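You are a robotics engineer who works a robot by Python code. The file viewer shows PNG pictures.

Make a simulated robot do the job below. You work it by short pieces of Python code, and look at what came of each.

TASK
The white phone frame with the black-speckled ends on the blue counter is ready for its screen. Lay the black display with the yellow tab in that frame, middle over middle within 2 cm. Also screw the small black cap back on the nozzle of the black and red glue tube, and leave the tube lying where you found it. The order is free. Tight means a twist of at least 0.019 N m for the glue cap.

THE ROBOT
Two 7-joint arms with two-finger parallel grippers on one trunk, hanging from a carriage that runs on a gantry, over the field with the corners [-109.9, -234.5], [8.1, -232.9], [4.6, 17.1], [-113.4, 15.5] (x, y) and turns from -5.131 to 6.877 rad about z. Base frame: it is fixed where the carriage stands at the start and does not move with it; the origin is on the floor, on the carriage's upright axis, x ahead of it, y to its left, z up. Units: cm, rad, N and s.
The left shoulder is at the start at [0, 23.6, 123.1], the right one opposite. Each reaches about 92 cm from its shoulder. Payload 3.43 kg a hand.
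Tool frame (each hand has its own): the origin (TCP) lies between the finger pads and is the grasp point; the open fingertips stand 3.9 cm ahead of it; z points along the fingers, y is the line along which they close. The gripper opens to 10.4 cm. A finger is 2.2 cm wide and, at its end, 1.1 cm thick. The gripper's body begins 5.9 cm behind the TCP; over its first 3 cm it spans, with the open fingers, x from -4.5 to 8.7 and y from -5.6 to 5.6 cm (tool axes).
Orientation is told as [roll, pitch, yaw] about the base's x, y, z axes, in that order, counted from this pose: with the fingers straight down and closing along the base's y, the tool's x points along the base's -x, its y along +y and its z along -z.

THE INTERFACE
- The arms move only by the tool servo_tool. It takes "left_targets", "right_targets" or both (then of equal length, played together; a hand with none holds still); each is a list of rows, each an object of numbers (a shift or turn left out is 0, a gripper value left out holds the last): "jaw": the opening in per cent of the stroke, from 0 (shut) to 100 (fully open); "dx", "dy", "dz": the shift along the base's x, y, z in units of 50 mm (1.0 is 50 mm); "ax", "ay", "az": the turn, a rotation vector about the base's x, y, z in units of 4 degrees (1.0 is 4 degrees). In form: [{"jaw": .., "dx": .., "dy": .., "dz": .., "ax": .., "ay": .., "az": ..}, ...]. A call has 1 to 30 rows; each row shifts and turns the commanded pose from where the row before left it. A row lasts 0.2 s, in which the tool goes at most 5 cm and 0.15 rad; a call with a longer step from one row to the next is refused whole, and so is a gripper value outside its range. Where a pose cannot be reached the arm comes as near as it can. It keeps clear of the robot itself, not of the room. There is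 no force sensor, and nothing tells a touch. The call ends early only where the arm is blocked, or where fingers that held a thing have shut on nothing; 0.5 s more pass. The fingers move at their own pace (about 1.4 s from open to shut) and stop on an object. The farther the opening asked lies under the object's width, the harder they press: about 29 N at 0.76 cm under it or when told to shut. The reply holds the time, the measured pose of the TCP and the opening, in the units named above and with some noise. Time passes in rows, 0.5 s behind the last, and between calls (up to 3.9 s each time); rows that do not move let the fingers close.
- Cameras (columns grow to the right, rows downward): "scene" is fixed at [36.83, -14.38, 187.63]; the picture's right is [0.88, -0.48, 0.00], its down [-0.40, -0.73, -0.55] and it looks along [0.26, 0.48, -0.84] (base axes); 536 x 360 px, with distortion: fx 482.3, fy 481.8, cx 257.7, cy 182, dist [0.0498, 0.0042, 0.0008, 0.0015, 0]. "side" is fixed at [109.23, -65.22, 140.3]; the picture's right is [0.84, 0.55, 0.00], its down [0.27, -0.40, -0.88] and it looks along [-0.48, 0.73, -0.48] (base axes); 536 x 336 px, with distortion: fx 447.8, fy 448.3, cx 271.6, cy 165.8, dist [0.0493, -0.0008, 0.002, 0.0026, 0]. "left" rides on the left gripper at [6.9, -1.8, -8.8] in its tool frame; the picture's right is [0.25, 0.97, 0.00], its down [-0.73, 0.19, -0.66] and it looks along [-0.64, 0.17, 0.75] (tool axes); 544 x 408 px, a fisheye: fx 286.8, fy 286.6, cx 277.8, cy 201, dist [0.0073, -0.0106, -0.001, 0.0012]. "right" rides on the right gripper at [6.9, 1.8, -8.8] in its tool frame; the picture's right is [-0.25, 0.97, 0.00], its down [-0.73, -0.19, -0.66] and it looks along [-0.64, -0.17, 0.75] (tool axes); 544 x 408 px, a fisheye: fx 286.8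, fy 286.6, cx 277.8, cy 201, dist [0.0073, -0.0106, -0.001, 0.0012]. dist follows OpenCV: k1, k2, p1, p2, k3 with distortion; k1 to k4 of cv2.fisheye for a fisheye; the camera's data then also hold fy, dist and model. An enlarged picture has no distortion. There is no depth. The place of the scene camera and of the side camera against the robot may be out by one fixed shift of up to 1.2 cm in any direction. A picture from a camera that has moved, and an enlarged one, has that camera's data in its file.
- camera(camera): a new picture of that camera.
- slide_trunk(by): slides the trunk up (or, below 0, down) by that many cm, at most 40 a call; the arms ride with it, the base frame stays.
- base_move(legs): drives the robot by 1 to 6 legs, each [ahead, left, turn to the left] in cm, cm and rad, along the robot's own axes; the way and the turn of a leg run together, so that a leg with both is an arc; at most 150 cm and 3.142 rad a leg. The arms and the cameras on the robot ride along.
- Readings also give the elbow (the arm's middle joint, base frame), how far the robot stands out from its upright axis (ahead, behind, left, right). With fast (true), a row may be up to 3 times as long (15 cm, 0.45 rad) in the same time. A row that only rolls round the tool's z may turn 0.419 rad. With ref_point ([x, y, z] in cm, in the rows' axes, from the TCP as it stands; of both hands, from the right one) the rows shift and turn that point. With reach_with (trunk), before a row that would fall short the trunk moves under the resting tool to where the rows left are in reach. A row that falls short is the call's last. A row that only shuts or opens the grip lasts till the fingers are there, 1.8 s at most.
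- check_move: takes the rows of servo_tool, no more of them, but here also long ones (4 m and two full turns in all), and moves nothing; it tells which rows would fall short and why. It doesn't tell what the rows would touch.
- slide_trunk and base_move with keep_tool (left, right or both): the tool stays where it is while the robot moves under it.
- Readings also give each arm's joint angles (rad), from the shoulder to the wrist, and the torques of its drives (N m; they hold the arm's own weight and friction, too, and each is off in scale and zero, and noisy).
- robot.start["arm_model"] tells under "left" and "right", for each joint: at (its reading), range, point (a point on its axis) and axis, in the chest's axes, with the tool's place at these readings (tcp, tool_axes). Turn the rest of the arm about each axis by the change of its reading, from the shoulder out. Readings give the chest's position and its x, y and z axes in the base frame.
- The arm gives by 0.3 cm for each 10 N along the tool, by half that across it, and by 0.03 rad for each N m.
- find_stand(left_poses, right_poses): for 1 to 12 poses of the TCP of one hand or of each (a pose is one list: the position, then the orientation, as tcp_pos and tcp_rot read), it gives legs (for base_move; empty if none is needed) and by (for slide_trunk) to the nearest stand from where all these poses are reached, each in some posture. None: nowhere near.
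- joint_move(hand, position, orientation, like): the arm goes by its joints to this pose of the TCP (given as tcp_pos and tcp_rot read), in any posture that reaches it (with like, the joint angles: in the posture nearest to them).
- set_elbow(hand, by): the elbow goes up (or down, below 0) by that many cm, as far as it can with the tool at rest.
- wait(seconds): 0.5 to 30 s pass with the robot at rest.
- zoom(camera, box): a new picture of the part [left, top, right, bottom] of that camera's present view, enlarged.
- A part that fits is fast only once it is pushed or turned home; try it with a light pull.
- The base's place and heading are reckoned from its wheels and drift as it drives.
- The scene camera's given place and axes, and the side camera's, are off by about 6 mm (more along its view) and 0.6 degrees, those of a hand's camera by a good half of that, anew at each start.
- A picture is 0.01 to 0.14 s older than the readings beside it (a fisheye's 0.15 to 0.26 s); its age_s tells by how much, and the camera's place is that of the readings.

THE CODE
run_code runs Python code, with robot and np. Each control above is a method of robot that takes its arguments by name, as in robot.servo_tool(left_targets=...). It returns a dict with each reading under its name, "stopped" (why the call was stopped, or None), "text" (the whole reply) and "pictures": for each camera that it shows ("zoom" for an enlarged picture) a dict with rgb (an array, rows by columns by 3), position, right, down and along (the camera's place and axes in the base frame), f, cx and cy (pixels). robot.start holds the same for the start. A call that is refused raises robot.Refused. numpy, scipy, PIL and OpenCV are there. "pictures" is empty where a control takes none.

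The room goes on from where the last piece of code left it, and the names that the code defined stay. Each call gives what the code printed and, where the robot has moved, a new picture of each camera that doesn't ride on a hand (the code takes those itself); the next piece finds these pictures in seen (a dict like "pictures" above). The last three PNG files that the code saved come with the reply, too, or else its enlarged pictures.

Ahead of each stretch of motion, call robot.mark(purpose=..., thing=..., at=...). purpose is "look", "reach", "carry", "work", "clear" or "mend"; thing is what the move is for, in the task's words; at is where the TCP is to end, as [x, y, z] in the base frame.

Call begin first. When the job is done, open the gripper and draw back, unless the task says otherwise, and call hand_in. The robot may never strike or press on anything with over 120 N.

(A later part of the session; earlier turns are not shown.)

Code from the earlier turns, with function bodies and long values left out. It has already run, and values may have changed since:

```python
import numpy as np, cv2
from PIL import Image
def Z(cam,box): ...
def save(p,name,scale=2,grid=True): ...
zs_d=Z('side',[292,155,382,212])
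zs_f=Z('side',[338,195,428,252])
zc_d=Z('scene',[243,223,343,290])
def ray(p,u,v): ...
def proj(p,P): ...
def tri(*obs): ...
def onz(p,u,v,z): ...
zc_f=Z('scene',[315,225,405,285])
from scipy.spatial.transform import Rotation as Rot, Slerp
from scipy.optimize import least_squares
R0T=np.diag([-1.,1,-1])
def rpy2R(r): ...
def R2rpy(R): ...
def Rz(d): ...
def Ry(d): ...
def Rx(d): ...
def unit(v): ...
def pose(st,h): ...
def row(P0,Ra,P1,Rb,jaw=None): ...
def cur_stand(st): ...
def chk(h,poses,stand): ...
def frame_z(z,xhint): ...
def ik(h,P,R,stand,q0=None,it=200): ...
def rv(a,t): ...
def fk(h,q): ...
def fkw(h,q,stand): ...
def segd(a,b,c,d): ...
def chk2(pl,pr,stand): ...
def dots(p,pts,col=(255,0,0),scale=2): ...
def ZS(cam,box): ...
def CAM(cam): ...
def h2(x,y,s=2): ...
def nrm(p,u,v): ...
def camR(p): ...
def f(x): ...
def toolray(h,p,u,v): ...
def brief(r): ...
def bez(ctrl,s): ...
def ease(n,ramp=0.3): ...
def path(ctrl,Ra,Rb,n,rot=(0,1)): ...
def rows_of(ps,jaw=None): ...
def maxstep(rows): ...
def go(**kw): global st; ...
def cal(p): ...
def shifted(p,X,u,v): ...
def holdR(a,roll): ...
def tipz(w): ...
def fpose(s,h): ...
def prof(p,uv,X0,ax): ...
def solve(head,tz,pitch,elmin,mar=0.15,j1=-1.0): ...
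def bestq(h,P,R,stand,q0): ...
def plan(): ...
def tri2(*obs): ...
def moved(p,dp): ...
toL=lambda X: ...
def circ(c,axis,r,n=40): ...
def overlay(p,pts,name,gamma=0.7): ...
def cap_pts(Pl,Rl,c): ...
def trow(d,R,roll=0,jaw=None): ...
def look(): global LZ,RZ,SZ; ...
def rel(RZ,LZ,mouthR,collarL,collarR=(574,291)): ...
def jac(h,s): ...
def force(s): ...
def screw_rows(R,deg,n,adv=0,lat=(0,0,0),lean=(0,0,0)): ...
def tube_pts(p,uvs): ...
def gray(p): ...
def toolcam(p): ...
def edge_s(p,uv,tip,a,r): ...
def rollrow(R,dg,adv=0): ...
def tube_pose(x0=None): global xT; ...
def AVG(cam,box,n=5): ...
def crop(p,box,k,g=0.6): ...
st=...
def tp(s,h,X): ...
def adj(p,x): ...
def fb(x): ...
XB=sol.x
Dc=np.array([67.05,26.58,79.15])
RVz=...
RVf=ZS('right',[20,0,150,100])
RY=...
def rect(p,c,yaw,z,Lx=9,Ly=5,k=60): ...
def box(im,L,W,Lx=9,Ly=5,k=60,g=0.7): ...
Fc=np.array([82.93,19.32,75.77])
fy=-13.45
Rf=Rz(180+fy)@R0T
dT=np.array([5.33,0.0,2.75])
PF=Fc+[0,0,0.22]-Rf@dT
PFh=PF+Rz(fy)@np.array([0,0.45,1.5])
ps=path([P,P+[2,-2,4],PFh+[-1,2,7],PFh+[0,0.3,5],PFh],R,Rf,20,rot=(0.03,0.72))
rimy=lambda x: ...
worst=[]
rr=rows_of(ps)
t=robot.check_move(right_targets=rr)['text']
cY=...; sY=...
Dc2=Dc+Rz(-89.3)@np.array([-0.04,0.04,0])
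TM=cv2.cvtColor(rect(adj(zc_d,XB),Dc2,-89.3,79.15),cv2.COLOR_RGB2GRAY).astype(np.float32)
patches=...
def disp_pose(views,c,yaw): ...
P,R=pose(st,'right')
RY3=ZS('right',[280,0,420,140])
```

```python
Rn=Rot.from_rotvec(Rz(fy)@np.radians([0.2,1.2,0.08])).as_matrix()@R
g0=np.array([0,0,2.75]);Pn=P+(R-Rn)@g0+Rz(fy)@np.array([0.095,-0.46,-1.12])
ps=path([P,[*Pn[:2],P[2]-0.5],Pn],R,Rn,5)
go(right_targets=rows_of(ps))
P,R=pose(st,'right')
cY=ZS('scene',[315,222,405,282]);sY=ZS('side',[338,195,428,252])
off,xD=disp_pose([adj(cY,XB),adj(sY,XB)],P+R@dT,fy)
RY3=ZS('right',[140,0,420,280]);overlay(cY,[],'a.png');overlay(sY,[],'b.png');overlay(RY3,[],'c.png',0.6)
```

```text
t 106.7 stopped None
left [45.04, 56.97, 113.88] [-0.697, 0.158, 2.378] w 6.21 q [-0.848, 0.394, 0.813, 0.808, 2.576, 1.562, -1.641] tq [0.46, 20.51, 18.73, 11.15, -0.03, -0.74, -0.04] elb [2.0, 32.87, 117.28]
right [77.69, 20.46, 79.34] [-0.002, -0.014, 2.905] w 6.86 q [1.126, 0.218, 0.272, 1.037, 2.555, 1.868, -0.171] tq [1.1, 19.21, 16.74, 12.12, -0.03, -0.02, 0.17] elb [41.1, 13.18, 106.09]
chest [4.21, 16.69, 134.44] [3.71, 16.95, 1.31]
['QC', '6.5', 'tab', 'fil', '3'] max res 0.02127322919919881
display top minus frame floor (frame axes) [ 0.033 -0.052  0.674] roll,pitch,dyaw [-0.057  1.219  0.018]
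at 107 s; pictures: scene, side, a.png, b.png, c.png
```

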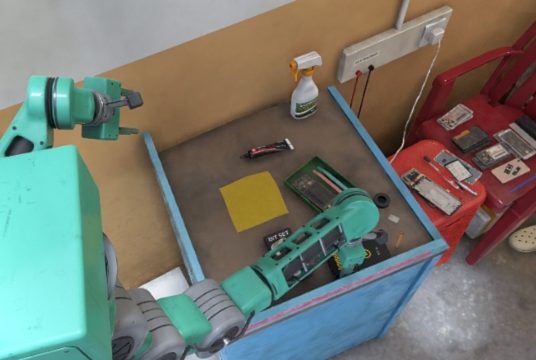

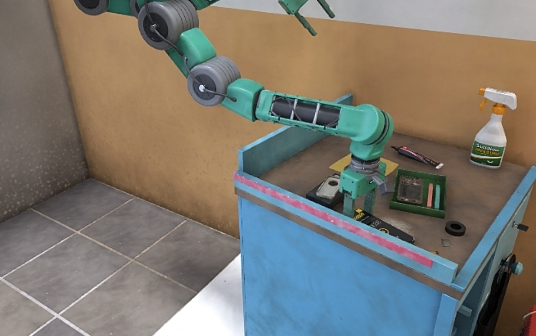

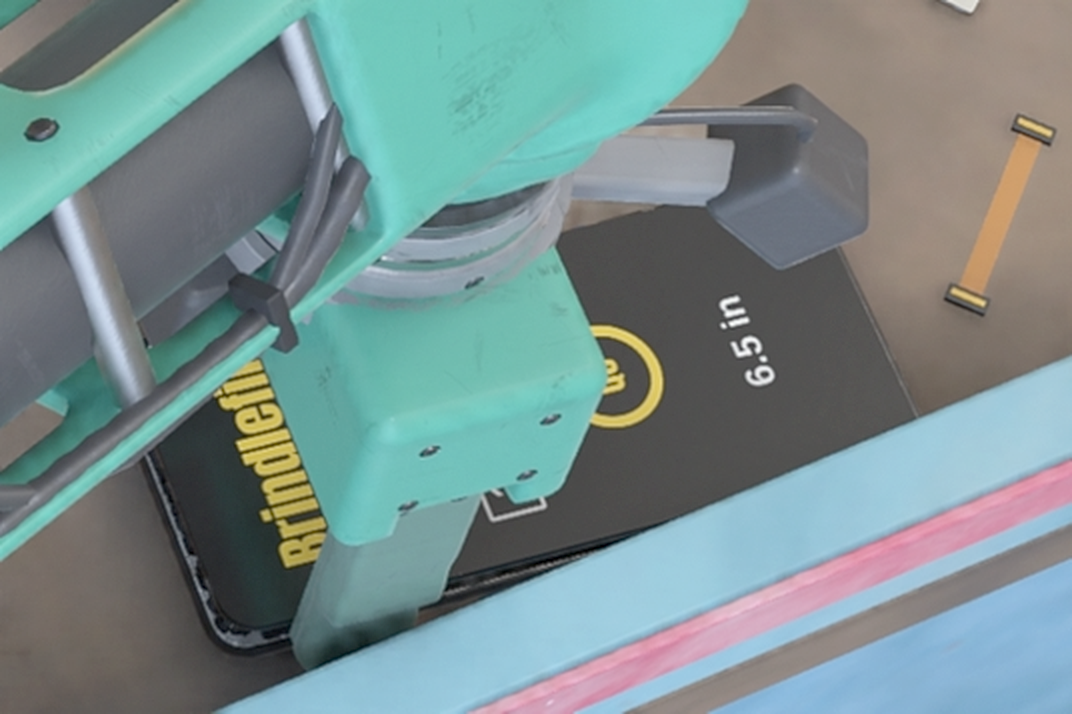

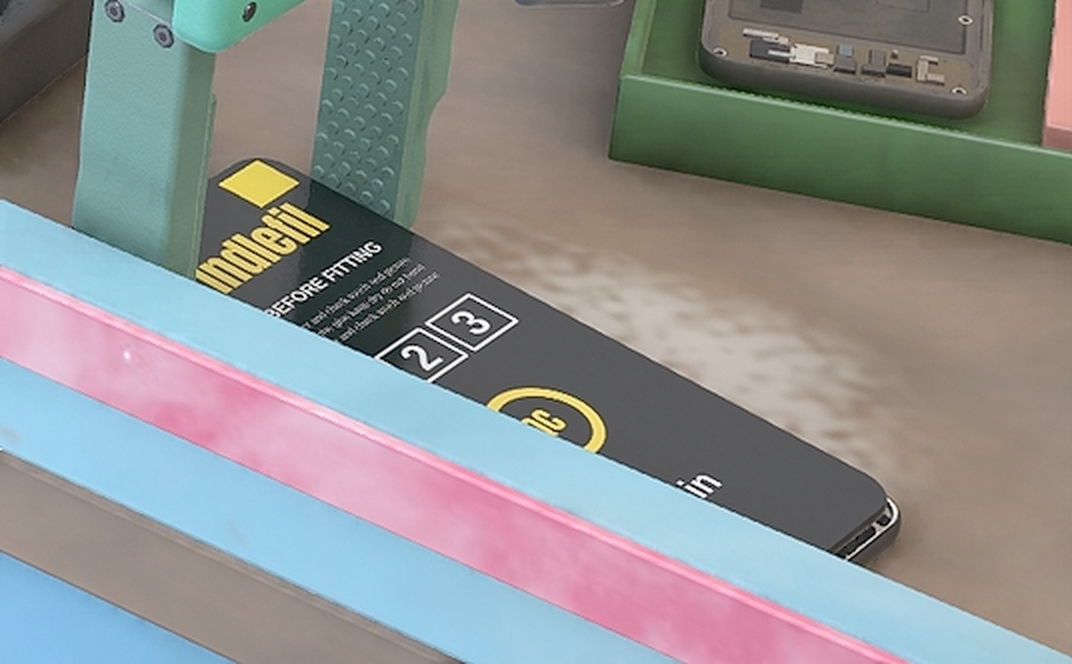

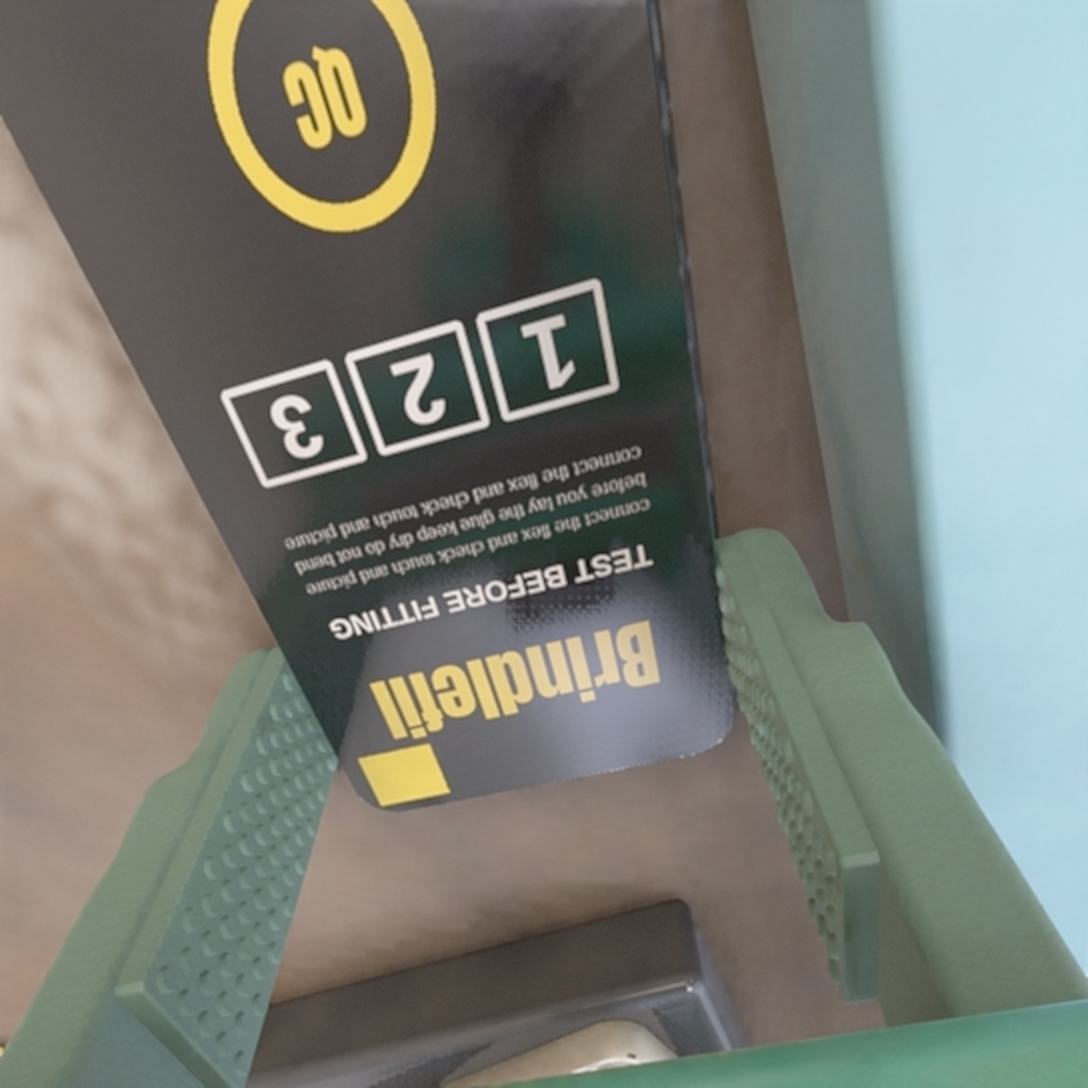

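```python
go(right_targets=[row(P,R,P+Rz(fy)@np.array([-0.02,0.04,-0.08]),R),dict(dz=0),dict(jaw=70.5)])
P,R=pose(st,'right')
cY=ZS('scene',[315,222,405,282]);sY=ZS('side',[338,195,428,252])
off,xD=disp_pose([adj(cY,XB),adj(sY,XB)],Fc+[0,0,0.3],fy)
RY3=ZS('right',[140,0,420,280]);overlay(cY,[],'a.png');overlay(sY,[],'b.png');overlay(RY3,[],'c.png',0.6)
```

```text
t 107.8 stopped None
left [45.07, 56.98, 113.88] [-0.697, 0.158, 2.378] w 6.21 q [-0.848, 0.394, 0.812, 0.808, 2.576, 1.562, -1.641] tq [0.01, 21.08, 18.89, 11.5, -0.09, -0.66, -0.02] elb [2.0, 32.87, 117.28]
right [77.85, 20.52, 79.31] [-0.001, -0.017, 2.906] w 7.26 q [1.126, 0.223, 0.272, 1.03, 2.553, 1.871, -0.173] tq [0.83, 19.15, 15.49, 10.95, -0.16, 0.02, 0.19] elb [41.4, 13.31, 106.36]
chest [4.23, 16.69, 134.43] [3.72, 16.96, 1.31]
['Br', 'fil', '6.5', 'tab', 'fil', '3'] max res 0.02135102538579048
display top minus frame floor (frame axes) [ 0.049 -0.073  0.375] roll,pitch,dyaw [-0.303 -0.088 -0.164]
at 108 s; pictures: scene, side, a.png, b.png, c.png
```

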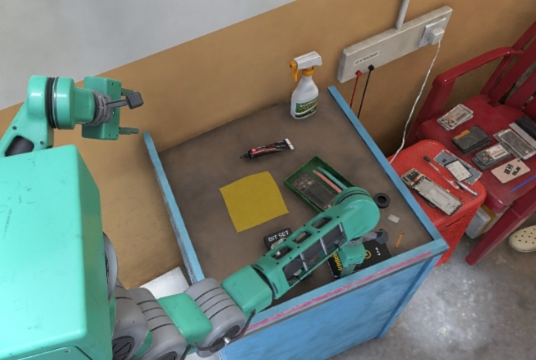

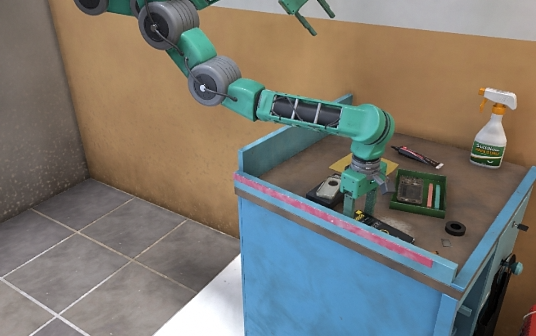

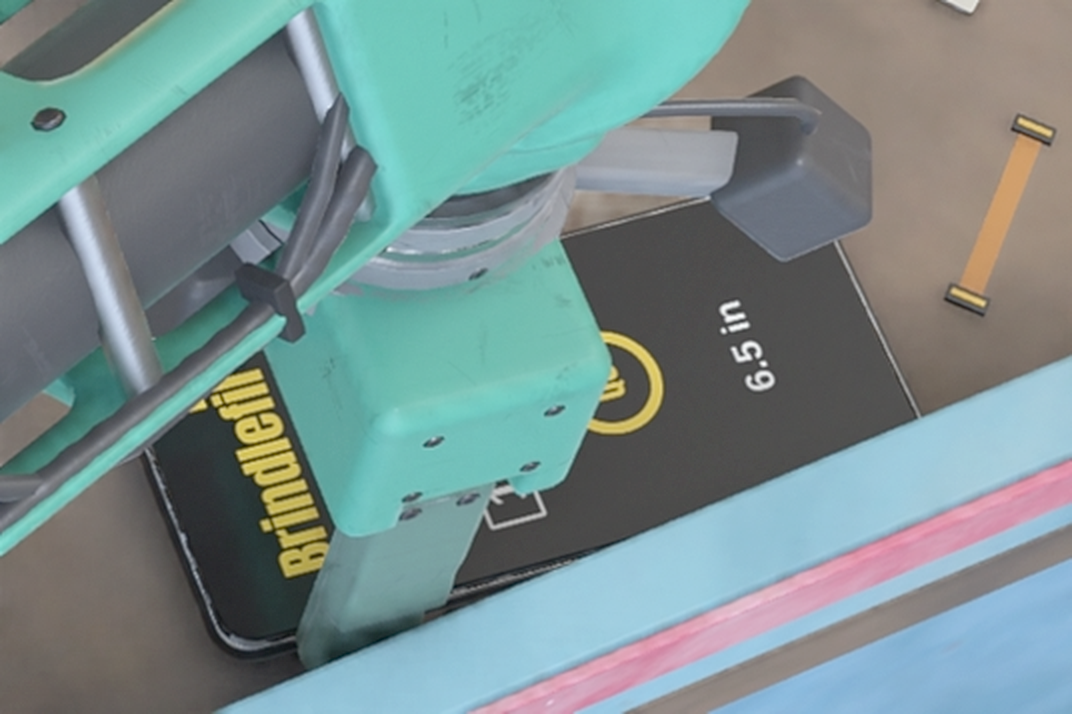

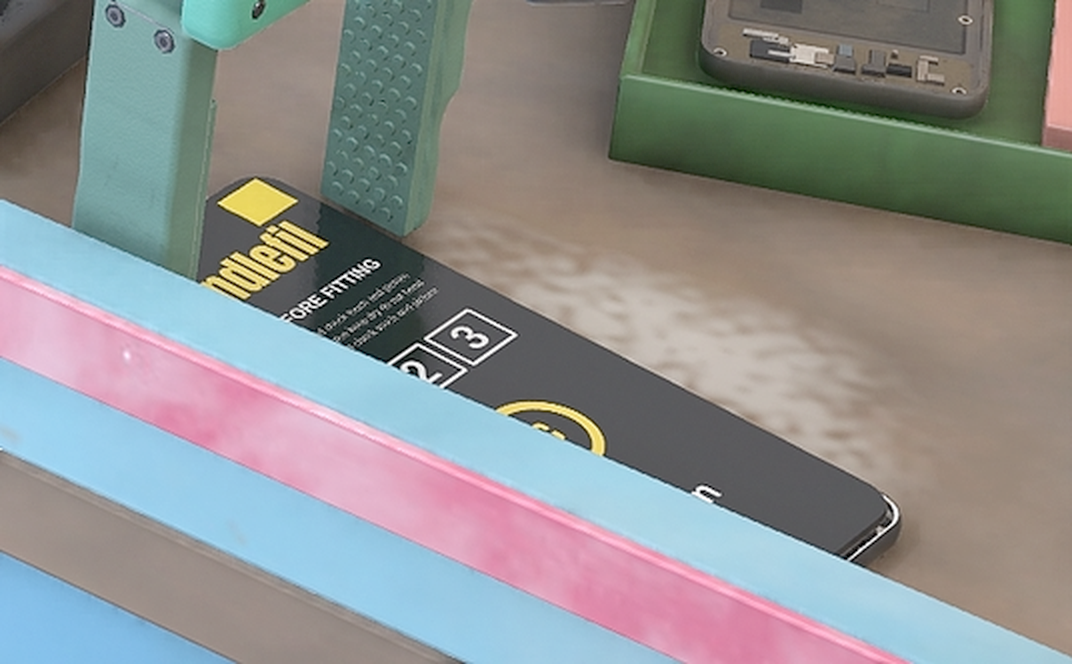

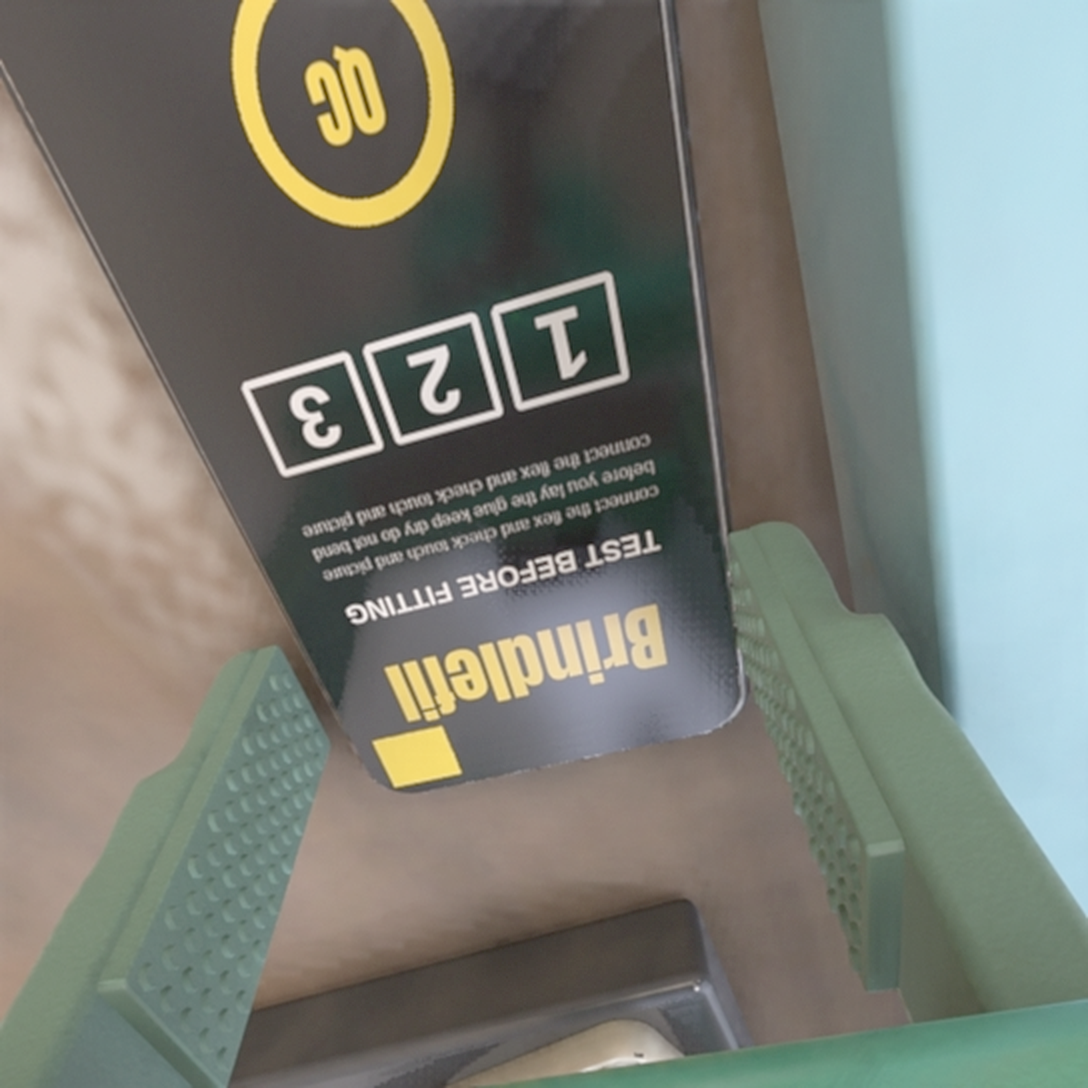

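```python
Pe=P+[-2,2,15]
robot.mark(purpose='clear',thing='black display with the yellow tab',at=Pe.round(1).tolist())
P1=P+Rz(fy)@np.array([0,-0.05,0.25])
ps=[(P,R)]+path([P1,P1+[0,0,9],Pe],R,R,9)
rr=rows_of(ps)
for r_,(p,_) in zip(rr,ps[:-1]):
    if p[2]>P[2]+6:r_['jaw']=100
print(robot.check_move(right_targets=rr)['text'])
go(right_targets=rr)
cZ=ZS('scene',[315,222,405,282]);sZ=ZS('side',[338,195,428,252])
off,xD=disp_pose([adj(cZ,XB),adj(sZ,XB)],Fc+[0,0,0.3],fy)
overlay(cZ,[],'a.png');overlay(ZS('side',[290,125,480,244]),[],'b.png');overlay(ZS('side',[385,135,450,176]),[],'c.png')
```

```text
every row is in reach
t 110.3 stopped None
left [45.05, 56.98, 113.88] [-0.697, 0.158, 2.378] w 6.21 q [-0.848, 0.403, 0.77, 0.845, 2.576, 1.564, -1.642] tq [-0.08, 20.81, 18.49, 11.93, 0.02, -0.62, -0.14] elb [1.67, 32.75, 117.26]
right [75.78, 22.41, 94.03] [-0.003, -0.017, 2.906] w 10.41 q [1.084, 0.044, 0.593, 1.232, 2.234, 2.412, -0.45] tq [1.15, 20.03, 19.09, 12.33, -0.17, 0.01, 0.18] elb [40.14, 13.74, 107.9]
chest [4.32, 16.74, 134.82] [3.71, 16.95, 1.31]
['tab', 'Br', 'fil', '1', 'QC', '6.5', 'tab', 'fil', '3'] max res 0.020421169278492357
display top minus frame floor (frame axes) [ 0.05  -0.078  0.382] roll,pitch,dyaw [-0.639 -0.071 -0.215]
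at 110 s; pictures: scene, side, a.png, b.png, c.png
```

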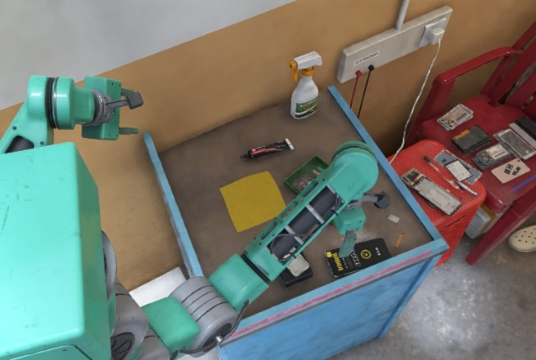

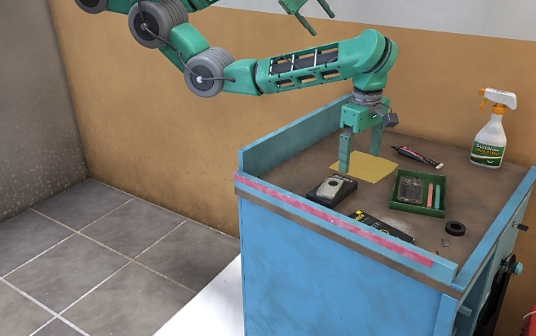

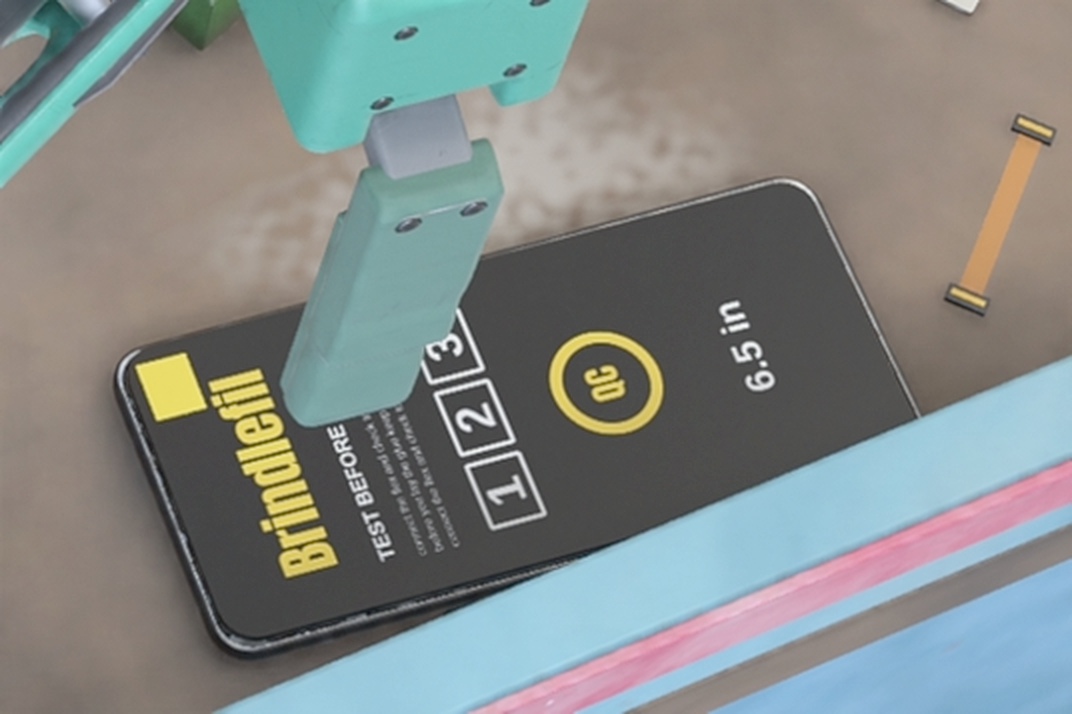

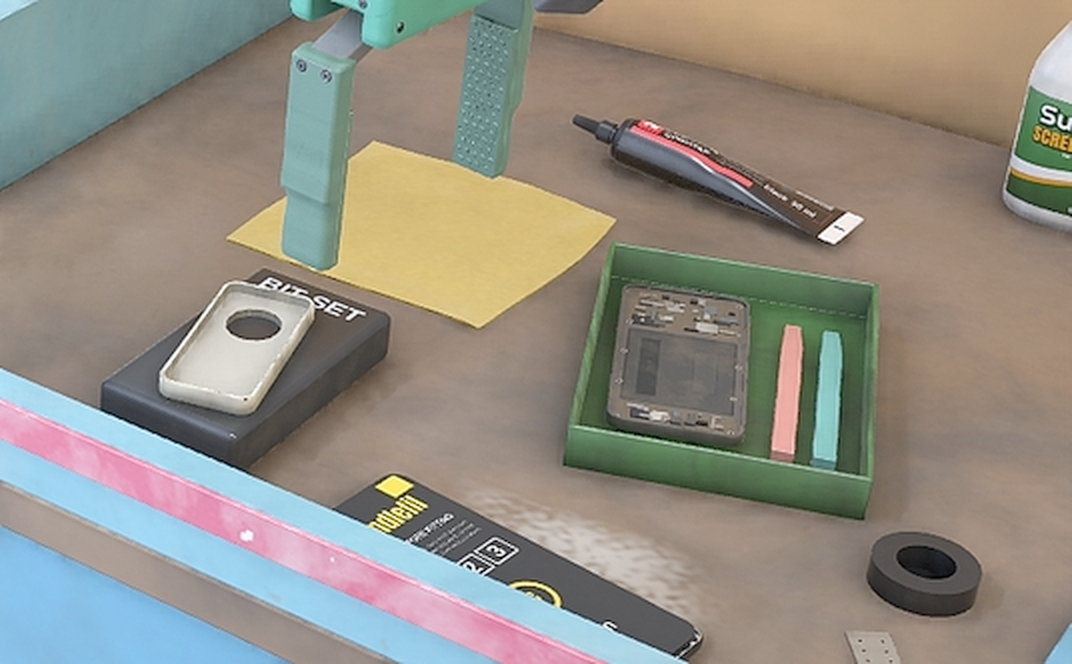

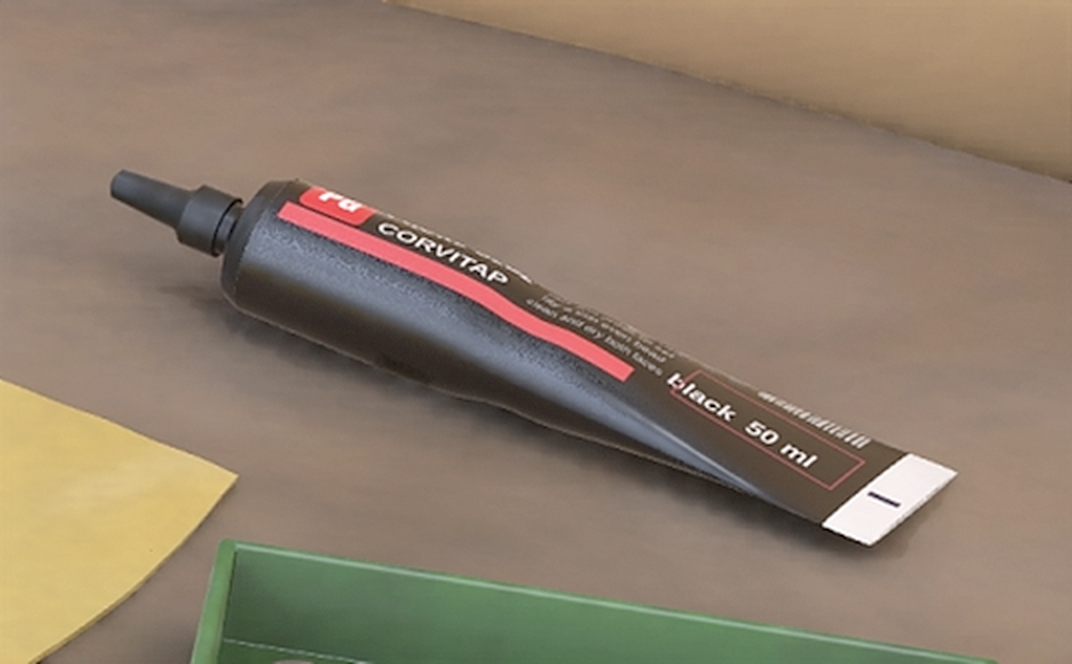

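Request:
hand_in()

```text
Handed in.
```

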